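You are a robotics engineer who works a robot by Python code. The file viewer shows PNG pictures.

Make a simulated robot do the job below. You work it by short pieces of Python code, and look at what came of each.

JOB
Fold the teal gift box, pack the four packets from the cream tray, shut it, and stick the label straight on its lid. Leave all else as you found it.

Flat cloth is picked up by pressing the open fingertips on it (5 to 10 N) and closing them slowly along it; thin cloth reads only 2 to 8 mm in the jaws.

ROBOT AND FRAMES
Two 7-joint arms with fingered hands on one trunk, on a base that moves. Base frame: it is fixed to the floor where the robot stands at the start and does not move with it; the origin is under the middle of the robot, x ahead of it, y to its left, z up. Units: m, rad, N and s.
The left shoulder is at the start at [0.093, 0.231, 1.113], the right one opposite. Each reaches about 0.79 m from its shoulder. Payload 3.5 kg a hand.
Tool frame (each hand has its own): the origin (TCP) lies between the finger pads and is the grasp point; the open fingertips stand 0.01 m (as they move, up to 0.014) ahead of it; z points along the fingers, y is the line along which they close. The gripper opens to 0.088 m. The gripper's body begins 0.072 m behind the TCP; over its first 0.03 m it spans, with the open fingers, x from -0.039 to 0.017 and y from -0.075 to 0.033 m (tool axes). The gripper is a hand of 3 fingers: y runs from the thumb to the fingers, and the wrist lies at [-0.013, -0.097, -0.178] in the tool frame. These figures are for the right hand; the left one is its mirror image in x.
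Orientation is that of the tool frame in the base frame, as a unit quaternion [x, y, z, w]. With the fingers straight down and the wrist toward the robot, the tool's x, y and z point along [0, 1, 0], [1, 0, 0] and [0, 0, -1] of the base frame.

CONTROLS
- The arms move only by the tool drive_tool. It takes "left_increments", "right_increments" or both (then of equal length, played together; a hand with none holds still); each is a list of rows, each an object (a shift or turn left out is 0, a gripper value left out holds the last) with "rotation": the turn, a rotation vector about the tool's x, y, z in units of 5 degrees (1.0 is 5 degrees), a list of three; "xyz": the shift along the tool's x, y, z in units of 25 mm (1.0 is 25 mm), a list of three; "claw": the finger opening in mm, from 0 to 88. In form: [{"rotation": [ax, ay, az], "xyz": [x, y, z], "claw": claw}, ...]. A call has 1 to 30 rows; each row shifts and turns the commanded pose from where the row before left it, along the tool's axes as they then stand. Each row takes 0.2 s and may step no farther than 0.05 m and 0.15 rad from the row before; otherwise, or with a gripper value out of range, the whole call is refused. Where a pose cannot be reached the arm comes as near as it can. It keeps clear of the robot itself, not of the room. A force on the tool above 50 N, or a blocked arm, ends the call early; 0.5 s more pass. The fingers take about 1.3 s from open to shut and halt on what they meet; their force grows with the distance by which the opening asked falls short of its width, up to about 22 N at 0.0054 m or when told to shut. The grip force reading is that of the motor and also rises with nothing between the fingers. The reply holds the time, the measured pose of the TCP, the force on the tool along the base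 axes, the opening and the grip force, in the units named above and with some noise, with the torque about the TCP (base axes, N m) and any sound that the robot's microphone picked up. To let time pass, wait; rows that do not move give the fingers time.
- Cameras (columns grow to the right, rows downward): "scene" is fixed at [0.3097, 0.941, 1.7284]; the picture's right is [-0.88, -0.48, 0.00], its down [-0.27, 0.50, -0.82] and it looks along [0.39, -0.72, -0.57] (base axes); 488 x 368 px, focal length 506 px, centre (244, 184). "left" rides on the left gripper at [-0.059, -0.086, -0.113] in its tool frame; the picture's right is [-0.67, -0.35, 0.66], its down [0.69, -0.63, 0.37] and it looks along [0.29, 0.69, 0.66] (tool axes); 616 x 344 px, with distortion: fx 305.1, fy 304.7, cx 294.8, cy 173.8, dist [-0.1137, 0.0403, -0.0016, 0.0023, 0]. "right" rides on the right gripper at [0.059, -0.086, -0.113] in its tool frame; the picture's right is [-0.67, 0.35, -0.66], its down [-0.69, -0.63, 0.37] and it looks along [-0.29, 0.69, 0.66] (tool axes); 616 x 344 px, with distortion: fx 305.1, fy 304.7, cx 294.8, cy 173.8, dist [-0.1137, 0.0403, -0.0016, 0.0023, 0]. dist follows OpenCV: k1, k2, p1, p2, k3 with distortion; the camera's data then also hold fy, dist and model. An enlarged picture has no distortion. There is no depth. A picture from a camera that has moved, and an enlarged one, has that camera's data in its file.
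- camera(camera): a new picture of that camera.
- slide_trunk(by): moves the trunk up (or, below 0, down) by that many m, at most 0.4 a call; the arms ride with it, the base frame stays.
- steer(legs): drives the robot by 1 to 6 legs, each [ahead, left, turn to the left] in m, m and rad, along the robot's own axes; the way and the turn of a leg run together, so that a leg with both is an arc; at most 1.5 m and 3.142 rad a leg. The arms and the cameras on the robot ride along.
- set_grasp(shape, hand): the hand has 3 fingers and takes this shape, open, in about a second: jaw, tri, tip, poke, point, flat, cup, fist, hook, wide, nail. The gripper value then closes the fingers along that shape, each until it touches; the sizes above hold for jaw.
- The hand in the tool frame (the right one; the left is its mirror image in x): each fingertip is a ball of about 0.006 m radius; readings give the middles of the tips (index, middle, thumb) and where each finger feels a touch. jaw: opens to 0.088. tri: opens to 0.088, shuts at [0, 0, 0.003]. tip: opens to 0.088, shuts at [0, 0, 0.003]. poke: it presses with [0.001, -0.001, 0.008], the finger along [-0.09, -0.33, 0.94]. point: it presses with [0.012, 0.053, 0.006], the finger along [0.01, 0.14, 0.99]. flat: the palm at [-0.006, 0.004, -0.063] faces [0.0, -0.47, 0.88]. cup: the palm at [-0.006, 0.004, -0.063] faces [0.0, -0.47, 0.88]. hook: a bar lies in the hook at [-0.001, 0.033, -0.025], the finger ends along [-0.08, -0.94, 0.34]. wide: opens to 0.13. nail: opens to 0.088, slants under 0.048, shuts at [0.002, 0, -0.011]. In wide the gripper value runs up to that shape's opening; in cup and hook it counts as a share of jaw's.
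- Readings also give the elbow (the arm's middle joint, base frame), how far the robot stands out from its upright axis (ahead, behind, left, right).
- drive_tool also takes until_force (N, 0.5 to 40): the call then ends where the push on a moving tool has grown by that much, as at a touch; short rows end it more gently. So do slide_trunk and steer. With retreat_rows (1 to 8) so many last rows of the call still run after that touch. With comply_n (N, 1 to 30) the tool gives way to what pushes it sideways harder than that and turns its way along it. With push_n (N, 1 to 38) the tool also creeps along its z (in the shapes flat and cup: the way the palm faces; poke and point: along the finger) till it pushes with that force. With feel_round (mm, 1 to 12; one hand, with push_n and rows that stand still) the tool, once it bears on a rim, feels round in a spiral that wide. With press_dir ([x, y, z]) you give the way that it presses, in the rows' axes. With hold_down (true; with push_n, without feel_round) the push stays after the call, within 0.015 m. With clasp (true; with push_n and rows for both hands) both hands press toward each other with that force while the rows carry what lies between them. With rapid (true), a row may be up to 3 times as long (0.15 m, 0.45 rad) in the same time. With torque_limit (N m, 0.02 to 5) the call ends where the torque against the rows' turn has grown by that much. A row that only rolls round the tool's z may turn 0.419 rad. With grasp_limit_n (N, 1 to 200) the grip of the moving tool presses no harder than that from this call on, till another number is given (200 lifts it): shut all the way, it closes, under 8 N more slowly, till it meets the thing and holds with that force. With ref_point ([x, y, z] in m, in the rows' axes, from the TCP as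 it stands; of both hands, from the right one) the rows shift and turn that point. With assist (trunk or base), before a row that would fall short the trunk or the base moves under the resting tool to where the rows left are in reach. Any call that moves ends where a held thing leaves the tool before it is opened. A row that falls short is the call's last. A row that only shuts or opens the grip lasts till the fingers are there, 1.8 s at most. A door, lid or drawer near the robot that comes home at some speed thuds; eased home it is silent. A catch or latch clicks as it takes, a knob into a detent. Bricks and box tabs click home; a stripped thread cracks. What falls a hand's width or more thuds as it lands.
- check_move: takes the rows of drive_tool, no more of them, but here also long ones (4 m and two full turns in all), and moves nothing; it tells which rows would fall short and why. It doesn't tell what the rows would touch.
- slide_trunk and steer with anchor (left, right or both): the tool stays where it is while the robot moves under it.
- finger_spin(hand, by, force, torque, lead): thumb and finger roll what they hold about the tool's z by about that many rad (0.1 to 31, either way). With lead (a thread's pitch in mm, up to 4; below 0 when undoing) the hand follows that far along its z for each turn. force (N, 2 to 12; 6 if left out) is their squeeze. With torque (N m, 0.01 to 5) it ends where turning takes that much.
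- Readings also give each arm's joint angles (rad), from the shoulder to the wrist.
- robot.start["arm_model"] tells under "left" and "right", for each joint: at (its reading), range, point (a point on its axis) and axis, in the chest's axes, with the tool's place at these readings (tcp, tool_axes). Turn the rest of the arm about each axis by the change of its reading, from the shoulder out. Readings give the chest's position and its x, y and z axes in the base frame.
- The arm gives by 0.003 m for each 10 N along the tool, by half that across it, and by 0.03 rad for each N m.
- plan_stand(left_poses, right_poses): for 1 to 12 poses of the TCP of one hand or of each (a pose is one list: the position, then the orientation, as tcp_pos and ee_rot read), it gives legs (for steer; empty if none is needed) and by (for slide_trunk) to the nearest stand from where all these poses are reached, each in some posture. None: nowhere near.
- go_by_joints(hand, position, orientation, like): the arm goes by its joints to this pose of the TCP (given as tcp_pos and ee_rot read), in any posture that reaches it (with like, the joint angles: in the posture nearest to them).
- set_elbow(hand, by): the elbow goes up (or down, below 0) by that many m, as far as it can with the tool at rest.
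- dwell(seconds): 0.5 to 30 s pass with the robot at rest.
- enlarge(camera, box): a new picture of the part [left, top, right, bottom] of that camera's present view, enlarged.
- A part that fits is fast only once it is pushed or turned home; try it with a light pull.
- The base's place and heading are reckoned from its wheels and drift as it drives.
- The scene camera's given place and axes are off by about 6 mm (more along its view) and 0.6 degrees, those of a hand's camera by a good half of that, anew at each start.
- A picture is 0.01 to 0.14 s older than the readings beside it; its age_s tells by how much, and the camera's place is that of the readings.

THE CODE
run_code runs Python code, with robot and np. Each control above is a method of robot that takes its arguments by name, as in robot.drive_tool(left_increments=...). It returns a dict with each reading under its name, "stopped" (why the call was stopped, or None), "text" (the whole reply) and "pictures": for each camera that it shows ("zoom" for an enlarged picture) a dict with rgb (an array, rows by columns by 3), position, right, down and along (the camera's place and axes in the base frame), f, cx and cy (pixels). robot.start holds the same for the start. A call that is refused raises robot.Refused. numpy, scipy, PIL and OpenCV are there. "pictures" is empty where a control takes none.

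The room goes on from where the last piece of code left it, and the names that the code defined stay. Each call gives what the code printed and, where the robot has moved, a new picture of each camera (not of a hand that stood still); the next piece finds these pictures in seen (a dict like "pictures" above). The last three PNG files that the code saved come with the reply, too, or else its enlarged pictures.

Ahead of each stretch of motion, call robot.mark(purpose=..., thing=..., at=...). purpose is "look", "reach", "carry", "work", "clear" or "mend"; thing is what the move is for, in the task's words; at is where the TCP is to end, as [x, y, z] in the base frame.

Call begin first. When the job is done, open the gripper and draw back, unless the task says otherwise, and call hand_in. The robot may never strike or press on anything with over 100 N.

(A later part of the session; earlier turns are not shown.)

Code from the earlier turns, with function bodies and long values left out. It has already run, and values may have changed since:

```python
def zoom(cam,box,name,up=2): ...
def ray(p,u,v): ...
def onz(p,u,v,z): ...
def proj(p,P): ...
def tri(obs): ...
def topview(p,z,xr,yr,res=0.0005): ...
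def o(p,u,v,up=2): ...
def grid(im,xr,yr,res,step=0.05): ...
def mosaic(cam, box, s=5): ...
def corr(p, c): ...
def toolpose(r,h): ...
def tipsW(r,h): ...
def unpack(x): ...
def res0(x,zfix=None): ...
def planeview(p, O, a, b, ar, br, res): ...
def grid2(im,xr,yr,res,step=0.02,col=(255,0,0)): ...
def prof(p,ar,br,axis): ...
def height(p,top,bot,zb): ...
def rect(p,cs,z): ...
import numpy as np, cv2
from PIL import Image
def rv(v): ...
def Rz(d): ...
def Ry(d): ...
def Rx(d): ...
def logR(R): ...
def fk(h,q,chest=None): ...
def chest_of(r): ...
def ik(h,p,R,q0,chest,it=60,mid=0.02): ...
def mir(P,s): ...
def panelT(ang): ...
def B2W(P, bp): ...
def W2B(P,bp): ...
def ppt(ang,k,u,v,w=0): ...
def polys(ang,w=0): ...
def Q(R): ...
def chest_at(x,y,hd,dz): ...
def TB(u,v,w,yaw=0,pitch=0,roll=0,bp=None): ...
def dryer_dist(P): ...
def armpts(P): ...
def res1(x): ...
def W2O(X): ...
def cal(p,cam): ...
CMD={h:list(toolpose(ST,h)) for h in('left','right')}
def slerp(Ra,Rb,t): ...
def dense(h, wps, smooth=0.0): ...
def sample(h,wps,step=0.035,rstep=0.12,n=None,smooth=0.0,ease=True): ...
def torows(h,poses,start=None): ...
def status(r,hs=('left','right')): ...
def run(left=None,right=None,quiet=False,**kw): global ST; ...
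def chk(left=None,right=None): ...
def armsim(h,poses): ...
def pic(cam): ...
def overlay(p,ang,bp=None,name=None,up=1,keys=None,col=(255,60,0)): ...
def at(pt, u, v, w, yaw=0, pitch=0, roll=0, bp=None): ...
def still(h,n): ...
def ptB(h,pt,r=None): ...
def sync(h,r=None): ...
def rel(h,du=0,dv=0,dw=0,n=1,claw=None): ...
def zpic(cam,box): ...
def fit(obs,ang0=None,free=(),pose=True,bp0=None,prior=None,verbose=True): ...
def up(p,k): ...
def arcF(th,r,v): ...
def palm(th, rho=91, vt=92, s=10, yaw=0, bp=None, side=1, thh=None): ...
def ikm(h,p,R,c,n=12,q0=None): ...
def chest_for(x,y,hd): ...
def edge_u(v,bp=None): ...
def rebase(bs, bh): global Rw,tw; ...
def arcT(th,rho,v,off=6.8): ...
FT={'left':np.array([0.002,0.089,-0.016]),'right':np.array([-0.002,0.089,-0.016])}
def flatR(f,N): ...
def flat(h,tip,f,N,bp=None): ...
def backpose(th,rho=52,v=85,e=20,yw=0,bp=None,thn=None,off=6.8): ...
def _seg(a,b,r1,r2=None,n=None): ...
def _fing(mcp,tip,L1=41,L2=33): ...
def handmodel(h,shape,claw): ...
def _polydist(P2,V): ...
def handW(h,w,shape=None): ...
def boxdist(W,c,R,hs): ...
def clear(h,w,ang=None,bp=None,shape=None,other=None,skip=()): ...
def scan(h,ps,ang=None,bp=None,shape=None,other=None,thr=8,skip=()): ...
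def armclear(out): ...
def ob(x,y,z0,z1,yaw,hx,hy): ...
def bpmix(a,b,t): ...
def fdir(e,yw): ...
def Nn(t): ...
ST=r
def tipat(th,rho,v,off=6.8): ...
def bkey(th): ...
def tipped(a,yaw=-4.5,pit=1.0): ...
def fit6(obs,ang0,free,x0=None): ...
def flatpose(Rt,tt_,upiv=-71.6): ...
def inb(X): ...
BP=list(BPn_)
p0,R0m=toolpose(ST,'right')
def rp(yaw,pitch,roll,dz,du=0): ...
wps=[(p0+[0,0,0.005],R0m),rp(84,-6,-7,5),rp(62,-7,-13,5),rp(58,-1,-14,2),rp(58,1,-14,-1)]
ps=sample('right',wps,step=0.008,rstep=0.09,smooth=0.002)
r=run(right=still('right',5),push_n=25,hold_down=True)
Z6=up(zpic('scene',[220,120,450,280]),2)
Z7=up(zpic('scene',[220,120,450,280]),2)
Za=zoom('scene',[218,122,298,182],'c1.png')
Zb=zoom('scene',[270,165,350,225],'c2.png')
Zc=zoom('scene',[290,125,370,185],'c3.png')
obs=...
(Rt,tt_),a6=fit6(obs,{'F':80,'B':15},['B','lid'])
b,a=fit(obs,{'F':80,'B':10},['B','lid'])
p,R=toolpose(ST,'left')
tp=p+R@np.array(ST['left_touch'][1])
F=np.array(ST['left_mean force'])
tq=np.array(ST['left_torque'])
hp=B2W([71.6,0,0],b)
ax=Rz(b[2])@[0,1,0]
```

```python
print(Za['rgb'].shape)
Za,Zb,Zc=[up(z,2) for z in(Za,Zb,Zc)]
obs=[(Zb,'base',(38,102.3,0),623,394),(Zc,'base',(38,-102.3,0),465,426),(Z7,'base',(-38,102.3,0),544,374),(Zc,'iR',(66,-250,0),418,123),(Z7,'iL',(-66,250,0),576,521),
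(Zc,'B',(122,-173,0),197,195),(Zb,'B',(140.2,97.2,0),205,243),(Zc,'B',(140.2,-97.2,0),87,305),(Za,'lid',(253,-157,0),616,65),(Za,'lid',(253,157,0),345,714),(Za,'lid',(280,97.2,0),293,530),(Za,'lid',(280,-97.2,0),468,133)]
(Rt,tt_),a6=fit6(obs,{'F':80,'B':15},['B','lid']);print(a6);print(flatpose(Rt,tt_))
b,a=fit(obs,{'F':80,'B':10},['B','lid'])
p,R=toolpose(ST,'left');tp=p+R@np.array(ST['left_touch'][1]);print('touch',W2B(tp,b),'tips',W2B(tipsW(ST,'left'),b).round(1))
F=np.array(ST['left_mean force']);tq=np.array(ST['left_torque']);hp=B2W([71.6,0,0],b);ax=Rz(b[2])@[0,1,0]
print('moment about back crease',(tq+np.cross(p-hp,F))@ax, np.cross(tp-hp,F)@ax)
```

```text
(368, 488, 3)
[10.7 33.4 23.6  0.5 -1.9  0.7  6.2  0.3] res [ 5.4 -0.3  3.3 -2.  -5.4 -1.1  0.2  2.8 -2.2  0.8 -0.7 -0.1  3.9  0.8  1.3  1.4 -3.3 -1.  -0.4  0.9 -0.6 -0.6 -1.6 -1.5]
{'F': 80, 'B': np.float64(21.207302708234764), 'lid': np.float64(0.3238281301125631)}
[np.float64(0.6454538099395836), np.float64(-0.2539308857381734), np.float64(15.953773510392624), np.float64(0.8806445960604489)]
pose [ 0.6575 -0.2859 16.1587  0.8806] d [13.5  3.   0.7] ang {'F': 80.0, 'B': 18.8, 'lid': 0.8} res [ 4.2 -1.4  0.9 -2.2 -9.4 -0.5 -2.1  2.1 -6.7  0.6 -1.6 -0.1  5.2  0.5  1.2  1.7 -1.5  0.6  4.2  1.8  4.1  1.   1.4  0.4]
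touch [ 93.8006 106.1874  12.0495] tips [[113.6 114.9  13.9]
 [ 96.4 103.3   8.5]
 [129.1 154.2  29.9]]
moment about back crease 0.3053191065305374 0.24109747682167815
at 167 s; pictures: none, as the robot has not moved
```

```python
print(Z7['position'],Za['position'],Z7['along'],Za['along'])
def zz(cam,box,name=None,k=2):
    z=up(zpic(cam,box),k)
    if name: Image.fromarray(z['rgb']).save(name)
    return z
Za=zz('scene',[218,122,298,182]);Zb=zz('scene',[270,165,350,225]);Zc=zz('scene',[290,125,370,185])
obs=[(Zb,'base',(38,102.3,0),623,394),(Zc,'base',(38,-102.3,0),465,426),(Z7,'base',(-38,102.3,0),544,374),(Zc,'iR',(66,-250,0),418,123),(Z7,'iL',(-66,250,0),576,521),
(Zc,'B',(122,-173,0),197,195),(Zb,'B',(140.2,97.2,0),205,243),(Zc,'B',(140.2,-97.2,0),87,305),(Za,'lid',(253,-157,0),616,65),(Za,'lid',(253,157,0),345,714),(Za,'lid',(280,97.2,0),293,530),(Za,'lid',(280,-97.2,0),468,133)]
(Rt,tt_),a6=fit6(obs,{'F':80,'B':15},['B','lid']);print(a6);print(flatpose(Rt,tt_))
b,a=fit(obs,{'F':80,'B':10},['B','lid'])
p,R=toolpose(ST,'left');tp=p+R@np.array(ST['left_touch'][1]);print('touch',W2B(tp,b),'tips',W2B(tipsW(ST,'left'),b).round(1))
F=np.array(ST['left_mean force']);tq=np.array(ST['left_torque']);hp=B2W([71.6,0,0],b);ax=Rz(b[2])@[0,1,0]
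print('moment about back crease',(tq+np.cross(p-hp,F))@ax, np.cross(tp-hp,F)@ax)
```

```text
[0.3056 0.9394 1.7294] [0.3097 0.941  1.7284] [ 0.3875 -0.7245 -0.5701] [ 0.392  -0.7202 -0.5724]
[ 2.4  0.7  5.1 -0.7  1.1 -0.3  2.5  0.6] res [ 0.2 -0.6  0.5 -1.5  0.  -1.1  0.1  1.9 -0.8  1.3 -0.8 -0.6  1.3 -0.2  0.7  1.  -1.2 -0.3 -0.7  0.8  0.2 -0.1  0.7 -0.5]
{'F': 80, 'B': np.float64(17.5205351961923), 'lid': np.float64(0.5874418888346323)}
[np.float64(0.6461152297988509), np.float64(-0.2876839888429033), np.float64(14.803197151881816), np.float64(0.8806445960604489)]
pose [ 0.649  -0.2945 14.8166  0.8806] d [ 5.  -5.5 -0.6] ang {'F': 80.0, 'B': 20.4, 'lid': -1.4} res [-0.6 -0.7 -0.5 -0.1 -1.  -2.4 -1.1  4.8 -1.8 -1.5 -0.9  0.7  2.  -1.   1.   1.5 -0.5  1.1  0.5  0.   1.4 -0.3  1.6  0.6]
touch [101.6389 114.444   12.0495] tips [[121.3 123.6  13.9]
 [104.3 111.6   8.5]
 [135.8 163.3  29.9]]
moment about back crease 0.3803468254327824 0.3145871864681105
at 167 s; pictures: 349_zoom.png, 350_zoom.png, 351_zoom.png
```

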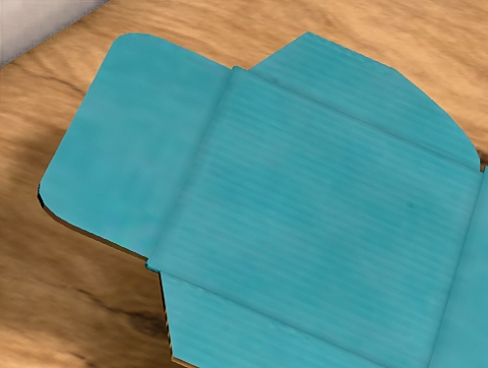

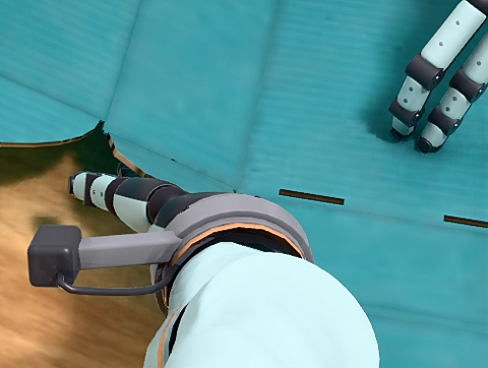

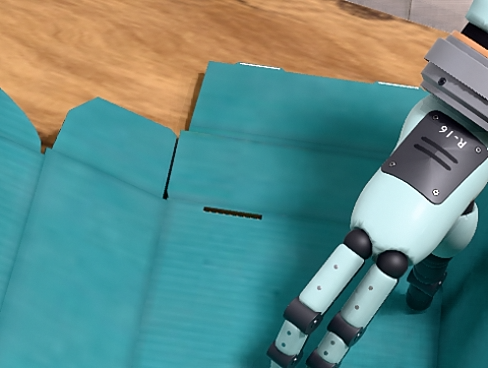

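```python
BPa=flatpose(Rt,tt_);BPb=list(b)
PRa=pic('right');PLb=pic('left')
A=up(PRa,2);B=up(PLb,2)
for P_,n in((A,'a.png'),(B,'b.png')):
    im=overlay(P_,{'F':80,'B':19},BPa,keys=['base','F','B','lid','wL','oL','eFL'],col=(255,60,0))
    q=dict(P_);q['rgb']=im
    overlay(q,{'F':80,'B':20},BPb,name=n,keys=['base','F','B','lid','wL','oL','eFL'],col=(255,255,0))
```

```text
at 167 s; pictures: a.png, b.png
```

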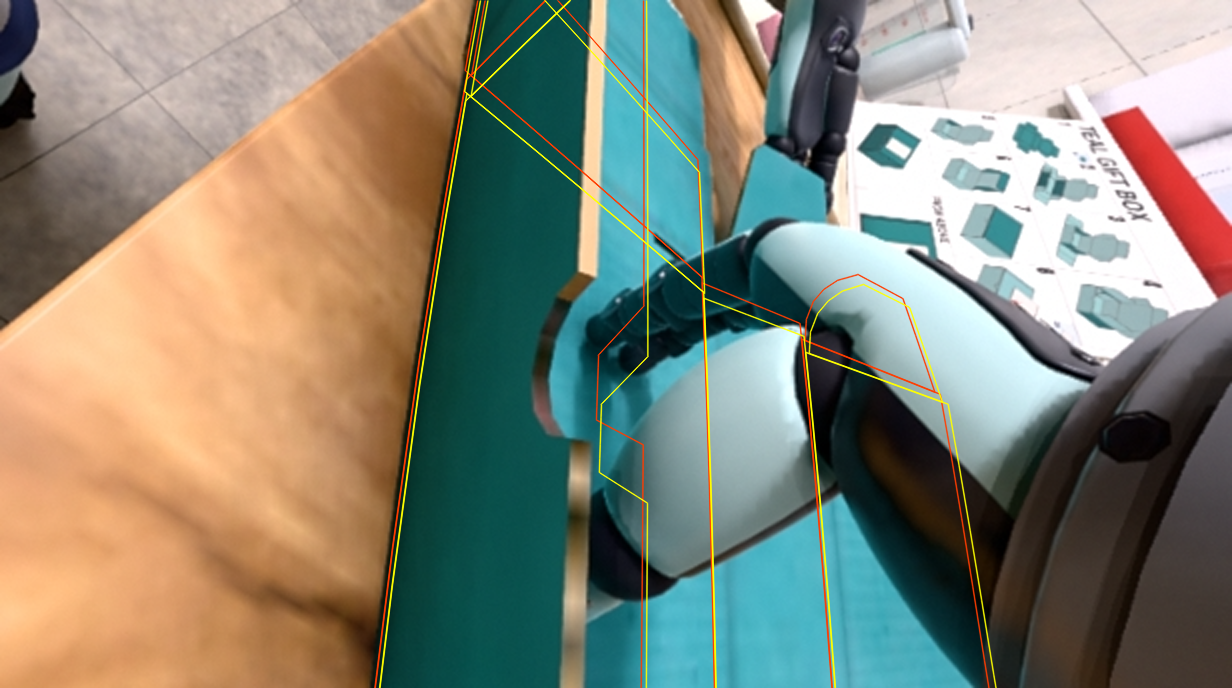

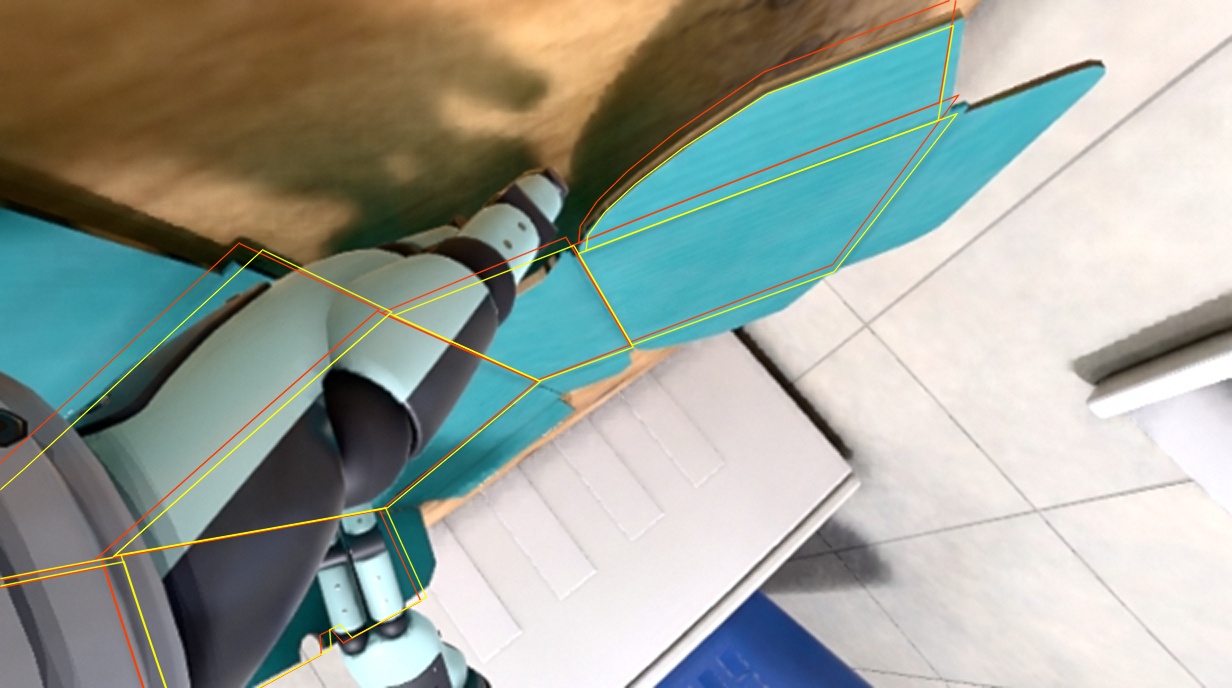

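```python
obs2=obs+[(A,'F',(-140,11,0),588,274),(A,'F',(-140,-11,0),578,441),(A,'base',(25,102.3,0),655,236),(A,'iL',(66,250,0),697,35),(A,'eBL',(122,173,0),825,180),(A,'eBL',(78,172,0),763,146),
(B,'lid',(253,157,0),963,14),(B,'lid',(280,97.2,0),962,103),(B,'B',(140.2,97.2,0),577,245)]
b,a=fit(obs2,{'F':80,'B':19,'eBL':25},['B','lid','F','eBL'])
(Rt,tt_),a6=fit6(obs2,a,['B','lid','F','eBL']);print(a6);print(flatpose(Rt,tt_))
print('tips',W2B(tipsW(ST,'left'),b).round(1))
p,R=CMD['left'];print('cmd tip',W2B(p+R@FT['left'],b),'f',(Rz(b[2]).T@R@[0,.883,.47]).round(3),'N',(Rz(b[2]).T@R@[0,-.47,.883]).round(3))
```

```text
pose [ 0.6473 -0.2886 14.9307  0.8806] d [ 3.3  0.4 -0.5] ang {'F': 70.6, 'B': 22.5, 'eBL': 33.1, 'lid': -3.1} res [-0.8  2.9 -1.1  3.1 -1.   1.2 -2.   7.8 -1.4  2.4 -1.1  2.4  2.4  0.8  1.2  2.8 -0.6  1.5  0.7  1.3  1.5  0.6  1.5  1.  -0.5  1.4 -0.2  0.9 -2.9  3.8 -5.8
  8.3  1.   1.  -1.   1.5  0.6  0.1  1.2  1.5 -0.2  3.8]
[ 1.7  0.2  4.6 -0.5  2.3 -0.1 -8.3  5.9  2.3 -7. ] res [ 1.2 -1.2  1.  -1.7  0.8 -0.5  0.3  1.5  0.2  2.  -1.1  0.1  1.5  0.6  0.4  2.2 -1.4  0.8 -0.3  1.2  0.5  0.5  0.6  0.5 -0.1 -0.4  0.3 -0.4  0.9  0.8 -0.7
  3.6 -1.   1.2  1.2 -0.2  1.8 -0.6  2.5  0.9  0.6  3.5]
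{'F': np.float64(72.9070501272161), 'B': np.float64(14.275617371334581), 'eBL': np.float64(26.158166075818997), 'lid': np.float64(2.7581959247670778)}
[np.float64(0.6456207826720763), np.float64(-0.28829214159469313), np.float64(14.919144091109336), np.float64(0.8806445960604489)]
tips [[121.7 117.2  13.9]
 [104.7 105.3   8.5]
 [136.4 156.9  29.9]]
cmd tip [104.6859 102.2406  17.    ] f [ 0.208 -0.841 -0.5  ] N [ 0.177 -0.47   0.865]
at 167 s; pictures: none, as the robot has not moved
```

```python
BP=[0.6462,-0.2884,14.92,BP[3]];ANG={'F':73,'B':17,'eBL':28}
def mom():
    p,R=toolpose(ST,'left');F=np.array(ST.get('left_mean force',ST['left_wrist_force']));tq=np.array(ST['left_torque']);hp=B2W([71.6,0,0],BP);ax=Rz(BP[2])@[0,1,0]
    print('M about back crease %.2f'%((tq+np.cross(p-hp,F))@ax),'F',(F@Rz(BP[2])).round(1))
def LB(th,rho,v,e,yw,tn,defl=5.5):
    N=Nn(tn);f=fdir(e,yw);n=N-f*(N@f);n/=np.linalg.norm(n)
    return flat('left',tipat(th,rho,v)+defl*n,f,N)
print('now',np.degrees(np.arctan2(8.5,104.7-71.6)),np.hypot(8.5,33.1), 'yaw',np.degrees(np.arctan2(.208,.841)))
wps=[LB(32,40,100,30,16,4),LB(44,46,96,29,16,17)]
for w in wps: print(W2B(w[0]+w[1]@FT['left'],BP).round(1))
ps=sample('left',wps,step=0.006,rstep=0.05,smooth=0.004)
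scan('left',ps,lambda i:{'F':73,'B':17+27*(i+1)/len(ps),'eBL':25},shape='flat',other=handW('right',CMD['right']+[88],'jaw'),thr=6)
armclear(armsim('left',ps));chk(left=ps)
robot.mark(purpose='work',thing='back wall of the teal gift box',at=[float(x) for x in wps[-1][0]])
sync('right');r=run(right=still('right',3),push_n=32,hold_down=True,quiet=True);mom()
r=run(left=ps+[ps[-1]]*3);mom();status(r,('right',))
Z7=zz('scene',[210,90,450,270],'a.png')
```

```text
now 14.402215790665771 34.17396669981406 yaw 13.891881507003255
[109.5  97.2  20.2]
[108.3  93.1  31.6]
left near: middle-eBL -8@8, middle-B -7@5, index-eBL -7@2, index-B -6@4, palm-eBL -2@8, index-lid -0@7, thumb-wL -0@8, index-wL -0@7
left max err 0.000 end q [ 1.1  0.7 -1.2  1.5  2.   0.2  1.9] elbow [0.51 0.3  1.04] dryer 0.676
  arm clearance {'counter': (31, 0), 'tray': (31, 0)}
9 rows; every row is in reach
left fingertips at the last pose, as now bent (base frame): [[0.741, -0.157, 0.919], [0.728, -0.17, 0.909], [0.745, -0.118, 0.942]]
M about back crease 0.31 F [  2.    0.9 -10. ]
  > left_mean force: [1.62, 3.57, -7.23]
  > left_touch: [-, [0.0099, 0.0759, -0.016], -]
  > right_mean force: [-1.64, -2.74, 31.82]
  > right_still pressing with: 32
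  > right_touch: [[0.0079, 0.052, 0.006], [-0.0049, 0.0533, 0.0089], [0.0026, -0.055, 0.0056]]
  > left joints allow a turn about the tool's z of: [2.094, -1.396]
L t170.5 tcp [ 89.5 126.8 111.2] dcmd [-0.8  1.9  0.3] drot [ 0.3 -0.4  0.3] F [ 2.4  3.  -6.4] w 0.0001 g 0.0 elb [0.52 0.3  1.05] q [ 1.1  0.7 -1.2  1.5  2.   0.2  1.9]
   tips [[125.9, 105.3, 38.3], [107.9, 93.7, 36.2], [140.0, 141.1, 62.1]]
M about back crease 0.29 F [ 2.5  3.  -7.2]
  > left_mean force: [1.62, 3.57, -7.23]
  > left_touch: [-, [0.0099, 0.0759, -0.016], -]
  > right_mean force: [-1.64, -2.74, 31.82]
  > right_still pressing with: 32
  > right_touch: [[0.0079, 0.052, 0.006], [-0.0049, 0.0533, 0.0089], [0.0026, -0.055, 0.0056]]
  > left joints allow a turn about the tool's z of: [2.094, -1.396]
R t170.5 tcp [-31.1   5.2   8.7] dcmd [ 1.6 -1.6 -1. ] drot [-0.5 -0.2 -0.6] F [-3.  -2.5 34.2] w 0.0776 g 0.1 elb [ 0.28 -0.43  1.08] q [ 1.1  0.9 -0.9  1.3  2.1 -1.2 -0.9]
   tips [[-9.5, 48.2, 7.0], [3.5, 43.0, 8.7], [-57.3, -37.7, 7.2]]
at 171 s; pictures: scene, right, left, a.png
```

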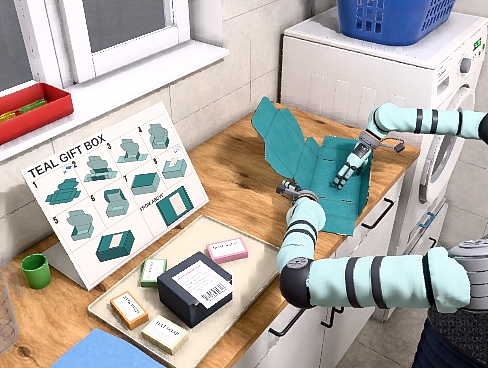

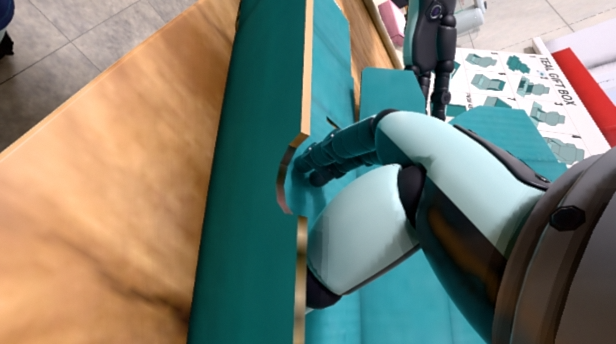

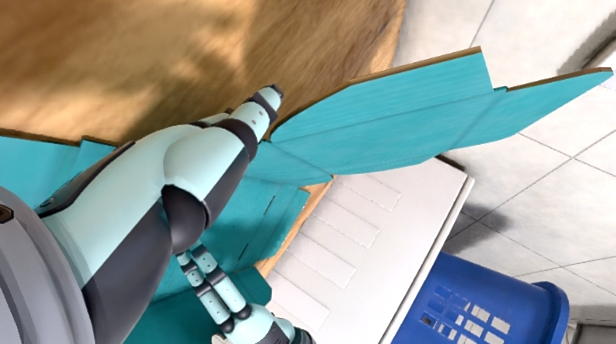

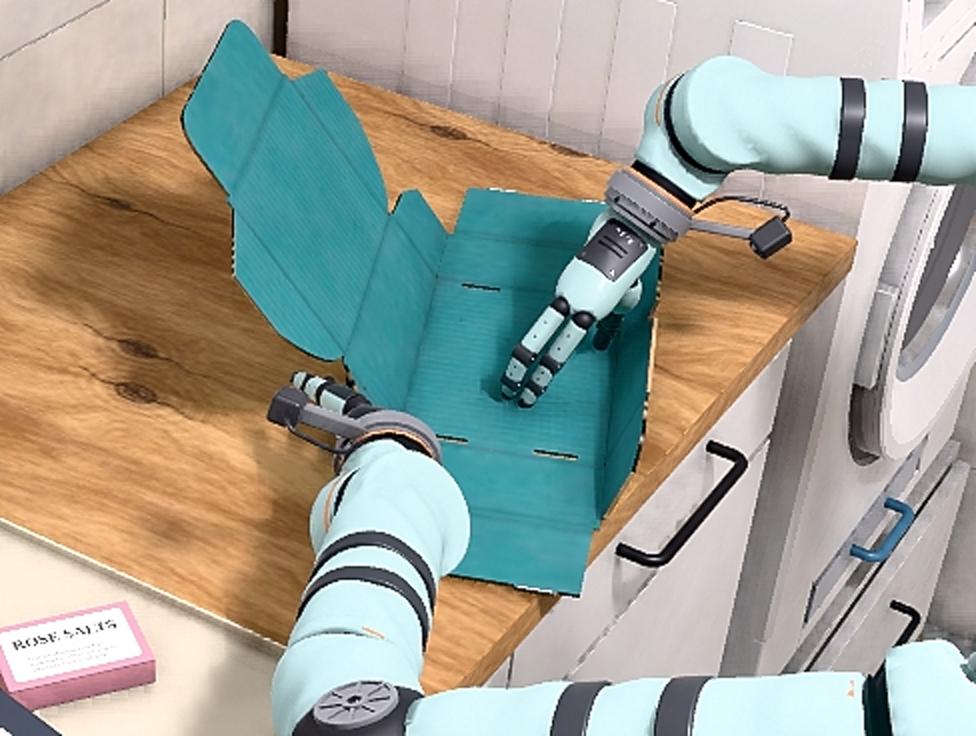

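```python
print(ST['left_fingertips'])
A=up(cal(seen['right'],'right'),2);B=up(cal(seen['left'],'left'),2)
obs=[(Z7,'base',(38,-102.3,0),481,287),(Z7,'base',(-38,102.3,0),555,454),(Z7,'iR',(66,-250,0),467,188),(Z7,'iL',(-66,250,0),581,598),(Z7,'lid',(253,-157,0),326,70),(Z7,'B',(122,-173,0),415,190),(Z7,'B',(140.2,97.2,0),343,357),(Z7,'lid',(280,97.2,0),229,203),
(B,'wL',(253,157,0),960,96),(B,'lid',(280,97.2,0),1012,176),(B,'B',(140.2,97.2,0),542,281),(A,'F',(-140,11,0),611,272),(A,'F',(-140,-11,0),603,434),(A,'base',(25,102.3,0),655,236),(A,'eBL',(122,173,0),826,142),(A,'eBL',(78,172,0),726,138)]
b,a=fit(obs,{'F':75,'B':50,'eBL':25},['B','lid','F','eBL','wL'])
overlay(A,a,b,'a.png');overlay(B,a,b,'b.png')
```

```text
[[-0.0105, 0.0813, -0.0196], [0.0085, 0.083, -0.0096], [-0.0348, 0.0488, -0.0396]]
pose [ 0.6477 -0.2903 13.4603  0.8806] d [ 1.5 -1.9 -1.5] ang {'F': 74.2, 'B': 49.7, 'eBL': 24.5, 'lid': 2.4, 'wL': -6.7} res [ 1.   0.7  1.3  0.9  2.6  3.8 -0.6 -0.1 -6.5  0.6 -0.3  0.4 -0.7 -0.3 -2.8 -0.6  1.2 -0.3  1.   6.9  1.3  2.7  0.1 -0.5  0.2 -0.2 -1.4  1.6 -0.6  1.1  1.8
 -0.4]
at 171 s; pictures: a.png, b.png
```

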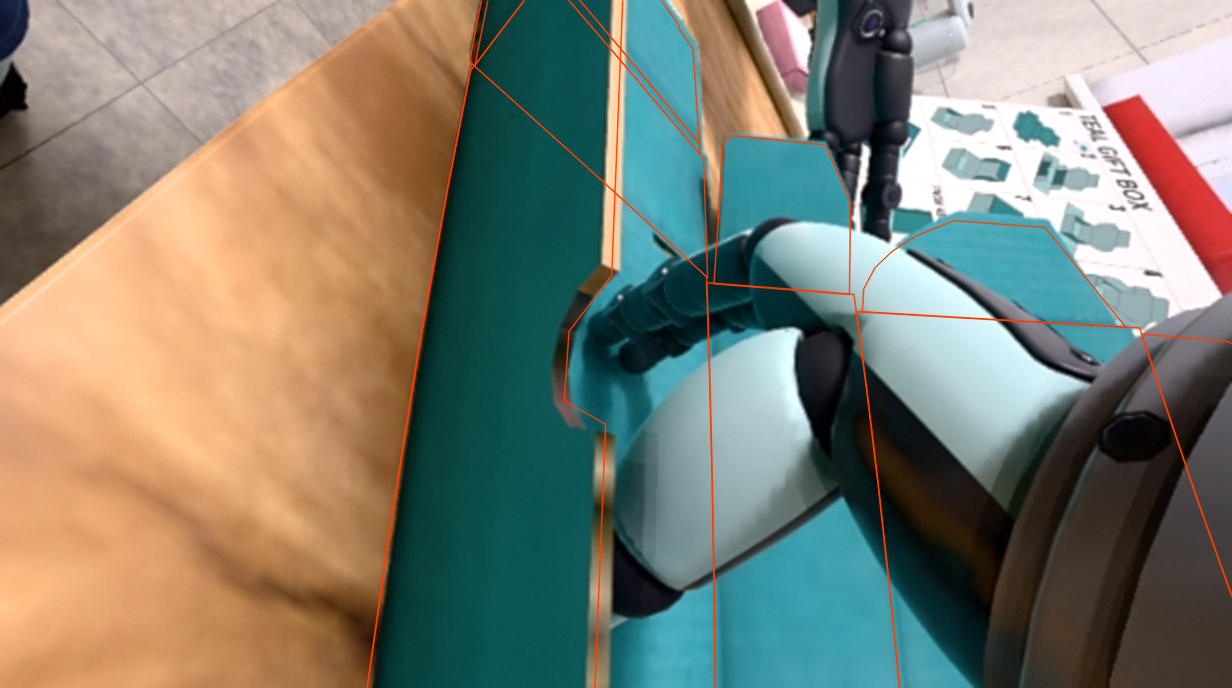

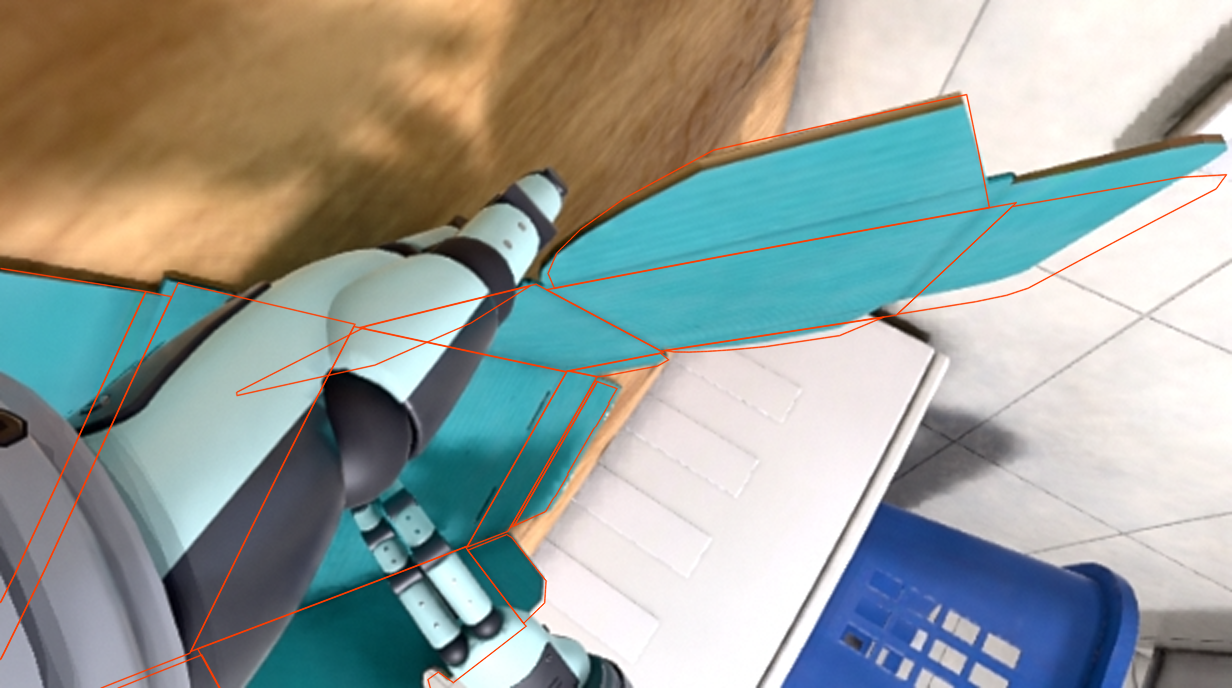

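```python
BP=list(b);ANG=dict(a)
print('tips',W2B(tipsW(ST,'left'),BP).round(1))
wps=[LB(60,47,96,27,13,35),LB(76,47,95,25,6,53),LB(92,47,94,23,0,70)]
ps=sample('left',wps,step=0.007,rstep=0.09,smooth=0.004)
scan('left',ps,lambda i:{'F':73,'B':50+42*(i+1)/len(ps),'eBL':25*(1-(i+1)/len(ps))},shape='flat',other=handW('right',CMD['right']+[88],'jaw'),thr=6)
armclear(armsim('left',ps));chk(left=ps)
robot.mark(purpose='work',thing='back wall of the teal gift box',at=[float(x) for x in wps[-1][0]])
r=run(left=ps+[ps[-1]]*3);mom();print(ST['left_fingertips'])
Z7=zz('scene',[230,70,450,260],'a.png')
```

```text
tips [[122.2 110.7  38.3]
 [104.5  98.6  36.2]
 [135.4 146.8  62.1]]
left near: middle-B -6@12, middle-eBL -4@0, index-lid -1@12, index-B -1@12, index-wL -0@12, palm-eBL 1@0, thumb-wL 4@4, index-eBL 4@12
left max err 0.000 end q [ 0.9  0.4 -0.5  1.1  2.2 -1.2  1.1] elbow [0.48 0.24 0.98] dryer 0.683
  arm clearance {'counter': (43, 0), 'tray': (34, 1)}
14 rows; every row is in reach
left fingertips at the last pose, as now bent (base frame): [[0.705, -0.181, 0.949], [0.7, -0.183, 0.928], [0.708, -0.152, 0.984]]
  > left_mean force: [4.11, 2.5, -0.88]
  > left_touch: [-, [0.0105, 0.0851, -0.0094], -]
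  > right_mean force: [1.07, -3.33, 33.96]
  > right_still pressing with: 32
  > right_touch: [[0.0081, 0.0531, 0.0064], -, [0.0044, -0.0543, 0.0061]]
  > left joints allow a turn about the tool's z of: [1.222, -1.047]
L t177.4 tcp [ 27.3 147.8 101.4] dcmd [2.1 0.4 2.1] drot [-0.  -0.4  0.6] F [ 3.3  1.2 -1.5] w 0.0001 g 0.0 elb [0.49 0.26 0.99] q [ 1.   0.4 -0.6  1.2  2.3 -1.1  1.1]
   tips [[84.1, 93.8, 70.4], [75.0, 93.6, 50.5], [92.8, 121.5, 106.9]]
M about back crease 0.32 F [ 4.6  1.5 -0.9]
[[-0.0105, 0.0813, -0.0196], [0.0097, 0.0868, -0.0133], [-0.0351, 0.0471, -0.0396]]
at 178 s; pictures: scene, left, a.png
```

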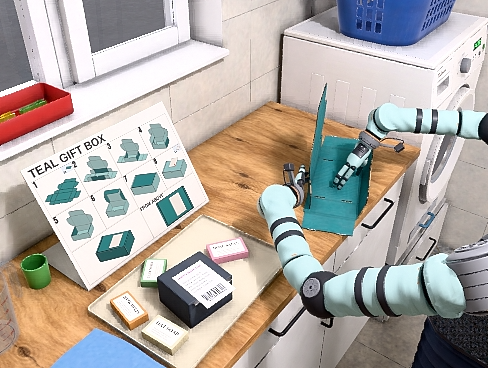

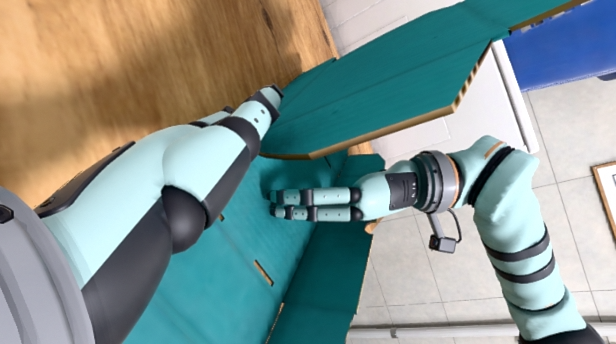

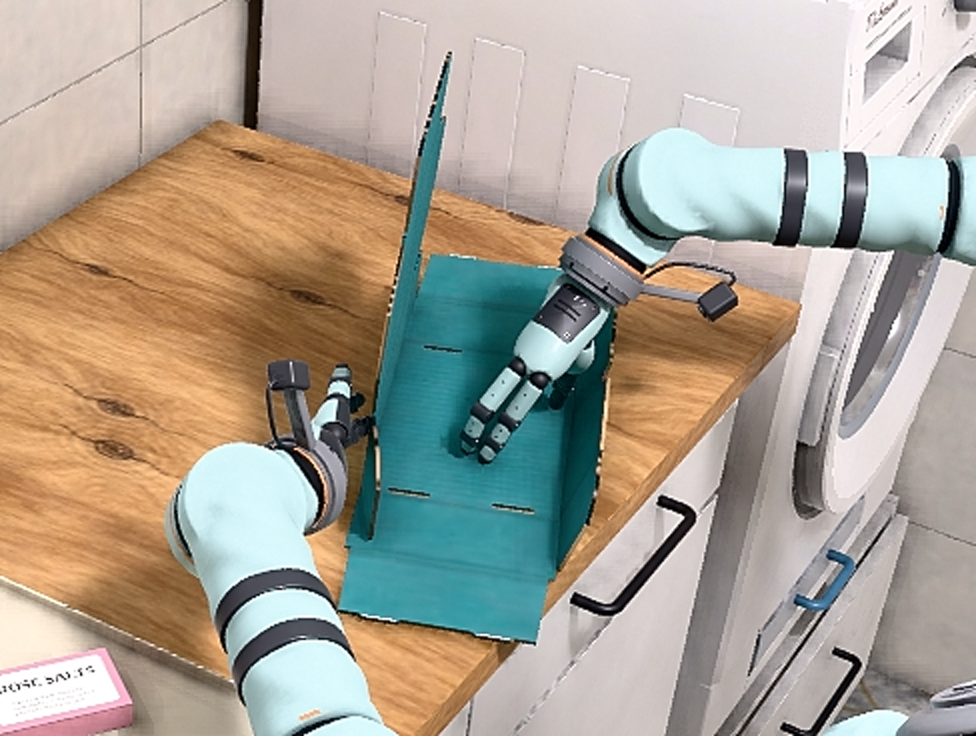

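```python
for i in range(3):
    r=robot.dwell(seconds=3);ST=r;print(r['time'],(np.array(r.get('left_mean force',r['left_wrist_force']))@Rz(BP[2])).round(2),r['left_torque'],r['left_fingertips'][1])
B=up(pic('left'),2);A=up(pic('right'),2)
Z8=zz('scene',[285,150,385,240],'c.png')
overlay(A,{'F':74,'B':94,'eBL':17},BP,'a.png');overlay(B,{'F':74,'B':94,'eBL':17},BP,'b.png')
```

```text
183.2 [ 3.2   0.4  -0.88] [0.07, -0.21, 0.2] [0.0081, 0.0896, -0.0175]
186.6 [3.04 0.26 0.56] [0.04, -0.2, 0.24] [0.0094, 0.0889, -0.0162]
190.0 [2.99 0.07 0.38] [0.05, -0.15, 0.14] [0.0094, 0.0889, -0.0162]
at 192 s; pictures: scene, c.png, a.png, b.png
```

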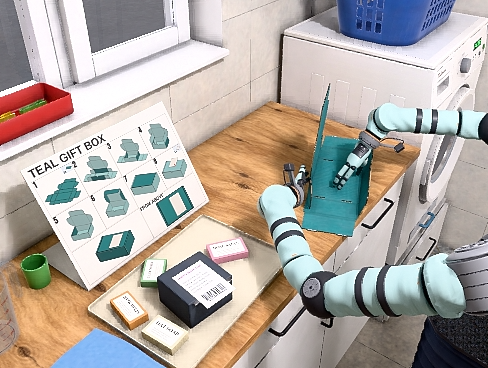

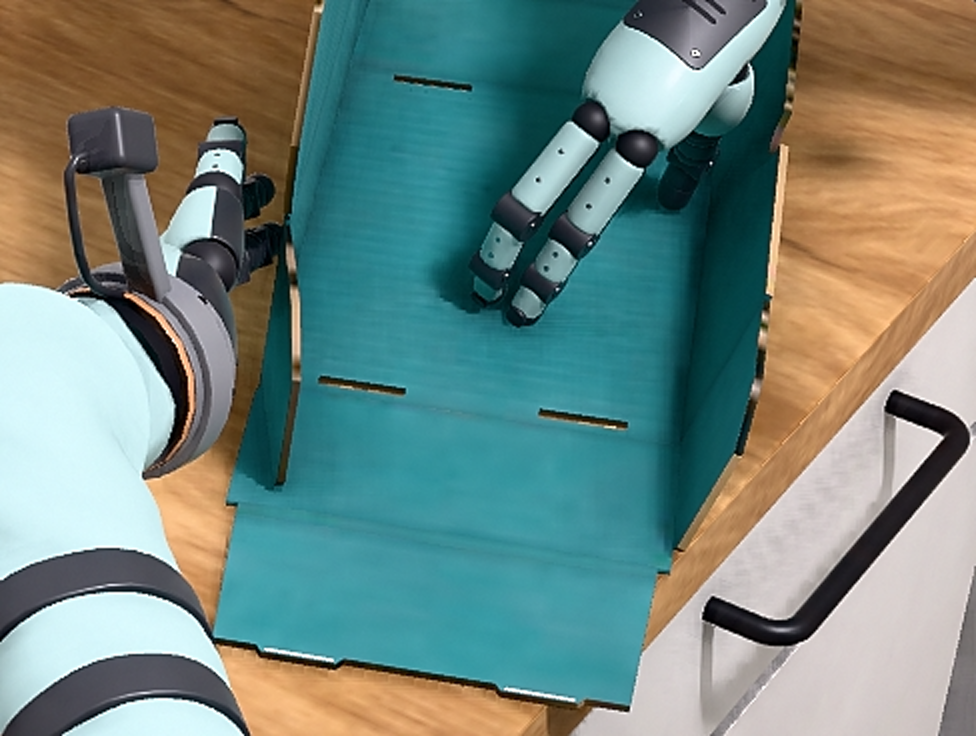

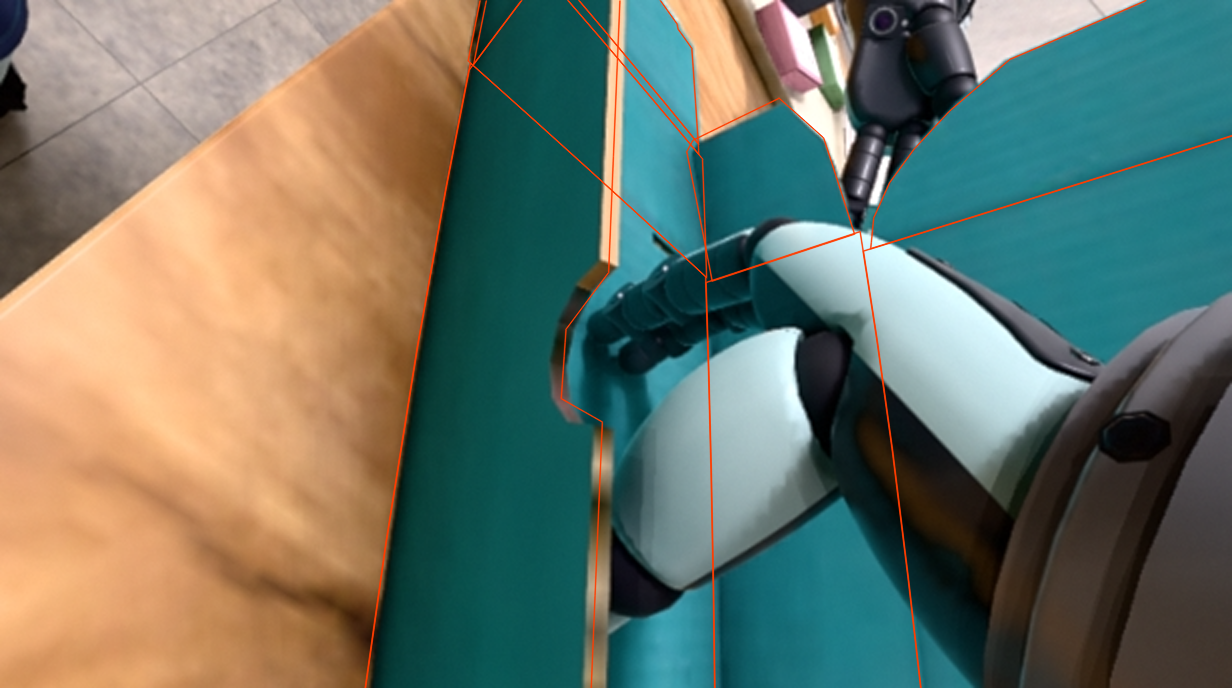

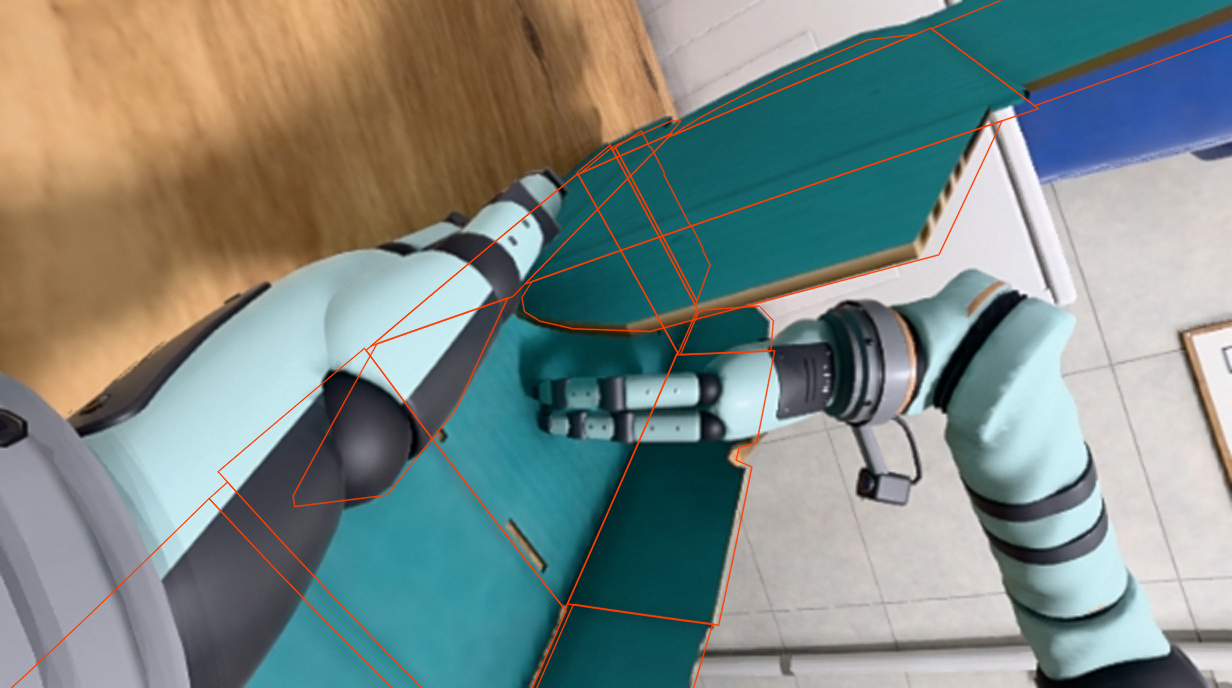

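```python
ANG={'F':74,'B':93,'eBL':17}
wps=[LB(105,51,93,23,-1,84),LB(120,54,92,23,-3,100),LB(136,54,92,25,-5,116)]
ps=sample('left',wps,step=0.005,rstep=0.07,smooth=0.004)
def angs(i):
    th=93+43*(i+1)/len(ps);return {'F':73,'B':th,'lid':min(0,119-th)*1.4,'eBL':3}
scan('left',ps,angs,shape='flat',other=handW('right',CMD['right']+[88],'jaw'),thr=6)
armclear(armsim('left',ps));chk(left=ps)
robot.mark(purpose='work',thing='back wall of the teal gift box (overbend to set the crease)',at=[float(x) for x in wps[-1][0]])
PSB=ps
r=run(left=ps+[ps[-1]]*2,until_force=10);mom();print(ST['left_fingertips']);status(r,('right',))
Z7=zz('scene',[260,70,440,250],'a.png')
```

```text
left near: middle-B -6@11, index-lid -2@11, index-wL -2@11, middle-eBL -1@0, index-B 2@1, middle-lid 5@11
left max err 0.000 end q [ 1.   0.4 -0.5  1.2  2.  -1.4  0.8] elbow [0.49 0.24 1.  ] dryer 0.673
  arm clearance {'tray': (51, 0)}
13 rows; every row is in reach
left fingertips at the last pose, as now bent (base frame): [[0.654, -0.194, 0.942], [0.662, -0.193, 0.923], [0.643, -0.169, 0.979]]
STOPPED: stopped in row 11 (left hand): the force on the tool changed by as much as was asked; the commanded pose now lies on the row's line, as far along as the tool got
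  > left_touch: [[-0.0089, 0.0782, -0.0137], [0.0102, 0.088, -0.0125], -]
  > right_still pressing with: 32
  > right_touch: [[0.0076, 0.0528, 0.006], -, [0.0042, -0.0518, 0.006]]
  > left joints allow a turn about the tool's z of: [1.047, -1.571]
  > stopped in row 11 (left hand): the force on the tool changed by as much as was asked; the commanded pose now lies on the row's line, as far along as the tool got
L t197.0 tcp [ -0.3 160.9  77.5] dcmd [12.7 -4.3 17.6] drot [-3.5  6.4  7.7] F [ 9.7 -2.9  0.8] w 0.0001 g 0.0 elb [0.5  0.26 1.01] q [ 1.   0.5 -0.6  1.3  2.1 -1.2  0.8]
   tips [[48.1, 95.6, 74.4], [55.9, 93.3, 54.6], [46.9, 121.4, 112.6]]
M about back crease 0.61 F [ 9.7 -2.9  0.8]
[[-0.0094, 0.0788, -0.0179], [0.0094, 0.0889, -0.0162], [-0.0341, 0.0471, -0.0405]]
STOPPED: stopped in row 11 (left hand): the force on the tool changed by as much as was asked; the commanded pose now lies on the row's line, as far along as the tool got
  > left_touch: [[-0.0089, 0.0782, -0.0137], [0.0102, 0.088, -0.0125], -]
  > right_still pressing with: 32
  > right_touch: [[0.0076, 0.0528, 0.006], -, [0.0042, -0.0518, 0.006]]
  > left joints allow a turn about the tool's z of: [1.047, -1.571]
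  > stopped in row 11 (left hand): the force on the tool changed by as much as was asked; the commanded pose now lies on the row's line, as far along as the tool got
R t197.0 tcp [-32.1   6.3  11.2] dcmd [ 1.8 -1.9  1.5] drot [-0.1 -0.3 -0.7] F [-0.8 -2.3 33.9] w 0.075 g 0.2 elb [ 0.28 -0.43  1.08] q [ 1.1  0.9 -0.9  1.3  2.1 -1.2 -0.9]
   tips [[-12.3, 49.3, 9.0], [1.9, 44.4, 11.1], [-56.5, -33.8, 9.5]]
at 198 s; pictures: scene, left, a.png
```

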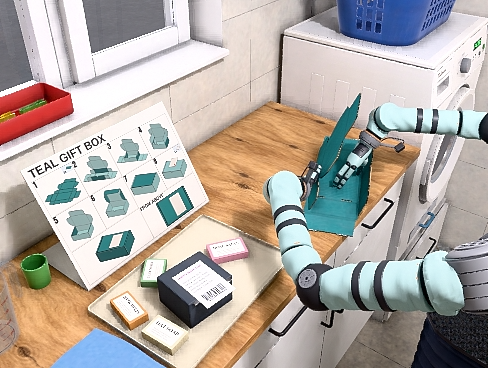

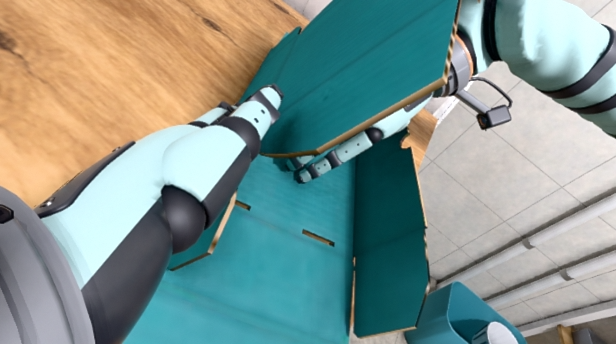

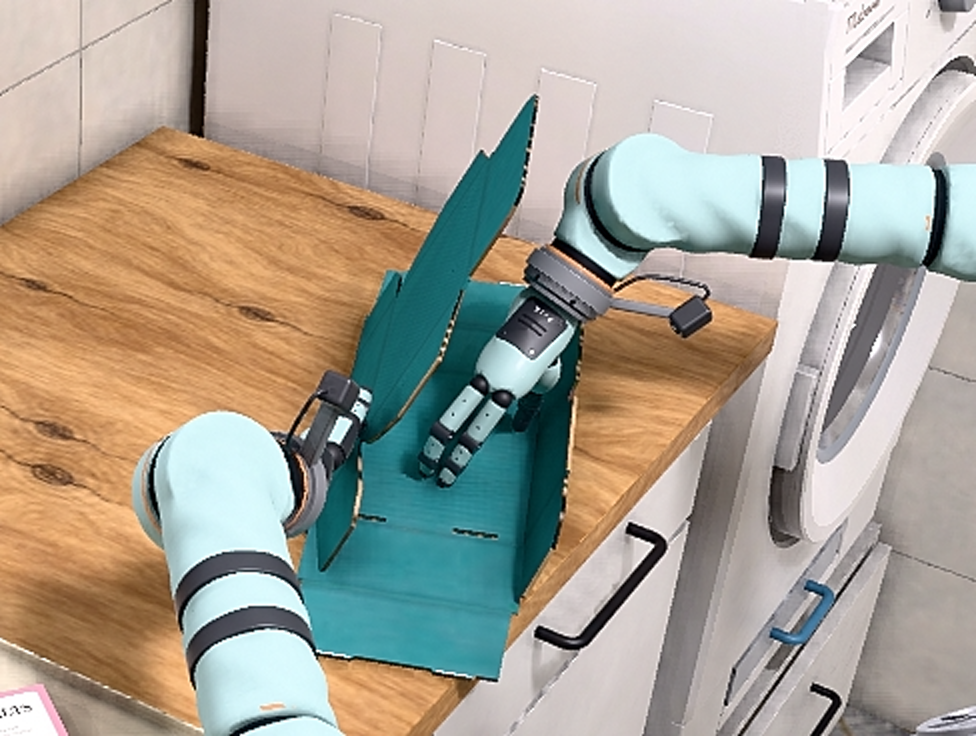

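```python
print(W2B(CMD['left'][0]+CMD['left'][1]@FT['left'],BP))
wps=[LB(122,55,92,23,-4,101),LB(130,55,92,24,-5,109)]
ps=sample('left',wps,step=0.004,rstep=0.05,smooth=0.003)
r=run(left=ps+[ps[-1]]*3,until_force=10);mom();print(ST['left_fingertips']);status(r,('right',))
Z7=zz('scene',[260,70,440,250],'a.png');A=up(pic('right'),2);Image.fromarray(A['rgb']).save('b.png')
```

```text
[51.8992 94.8751 54.3466]
  > left_mean force: [4.3, 2.28, 3.76]
  > left_touch: [-, [0.0105, 0.0869, -0.0113], -]
  > right_mean force: [-1.79, -3.9, 32.02]
  > right_still pressing with: 32
  > right_touch: [[0.009, 0.0508, 0.0069], -, [0.0045, -0.0522, 0.0058]]
  > left joints allow a turn about the tool's z of: [0.873, -1.571]
L t202.1 tcp [-13.1 164.8  69.4] dcmd [-2.7  1.8  0.6] drot [-0.3 -0.2 -0.6] F [4.9 1.6 4. ] w 0.0001 g 0.0 elb [0.5  0.25 1.01] q [ 1.   0.4 -0.6  1.2  2.2 -1.3  0.8]
   tips [[31.9, 93.5, 67.8], [35.4, 92.8, 47.1], [29.2, 120.4, 104.9]]
M about back crease 0.37 F [4.7 1.2 3.8]
[[-0.0102, 0.081, -0.021], [0.0089, 0.0878, -0.0154], [-0.0341, 0.0471, -0.0405]]
  > left_mean force: [4.3, 2.28, 3.76]
  > left_touch: [-, [0.0105, 0.0869, -0.0113], -]
  > right_mean force: [-1.79, -3.9, 32.02]
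  > right_still pressing with: 32
  > right_touch: [[0.009, 0.0508, 0.0069], -, [0.0045, -0.0522, 0.0058]]
  > left joints allow a turn about the tool's z of: [0.873, -1.571]
R t202.1 tcp [-33.6   6.8  10.4] dcmd [ 0.3 -1.3  0.7] drot [-0.2 -0.3 -0.4] F [-3.1 -2.6 32.7] w 0.0749 g 0.0 elb [ 0.27 -0.43  1.08] q [ 1.1  0.9 -0.9  1.3  2.1 -1.2 -0.9]
   tips [[-14.5, 49.7, 6.7], [0.2, 45.2, 10.2], [-58.1, -33.6, 9.0]]
at 204 s; pictures: scene, left, a.png, b.png
```

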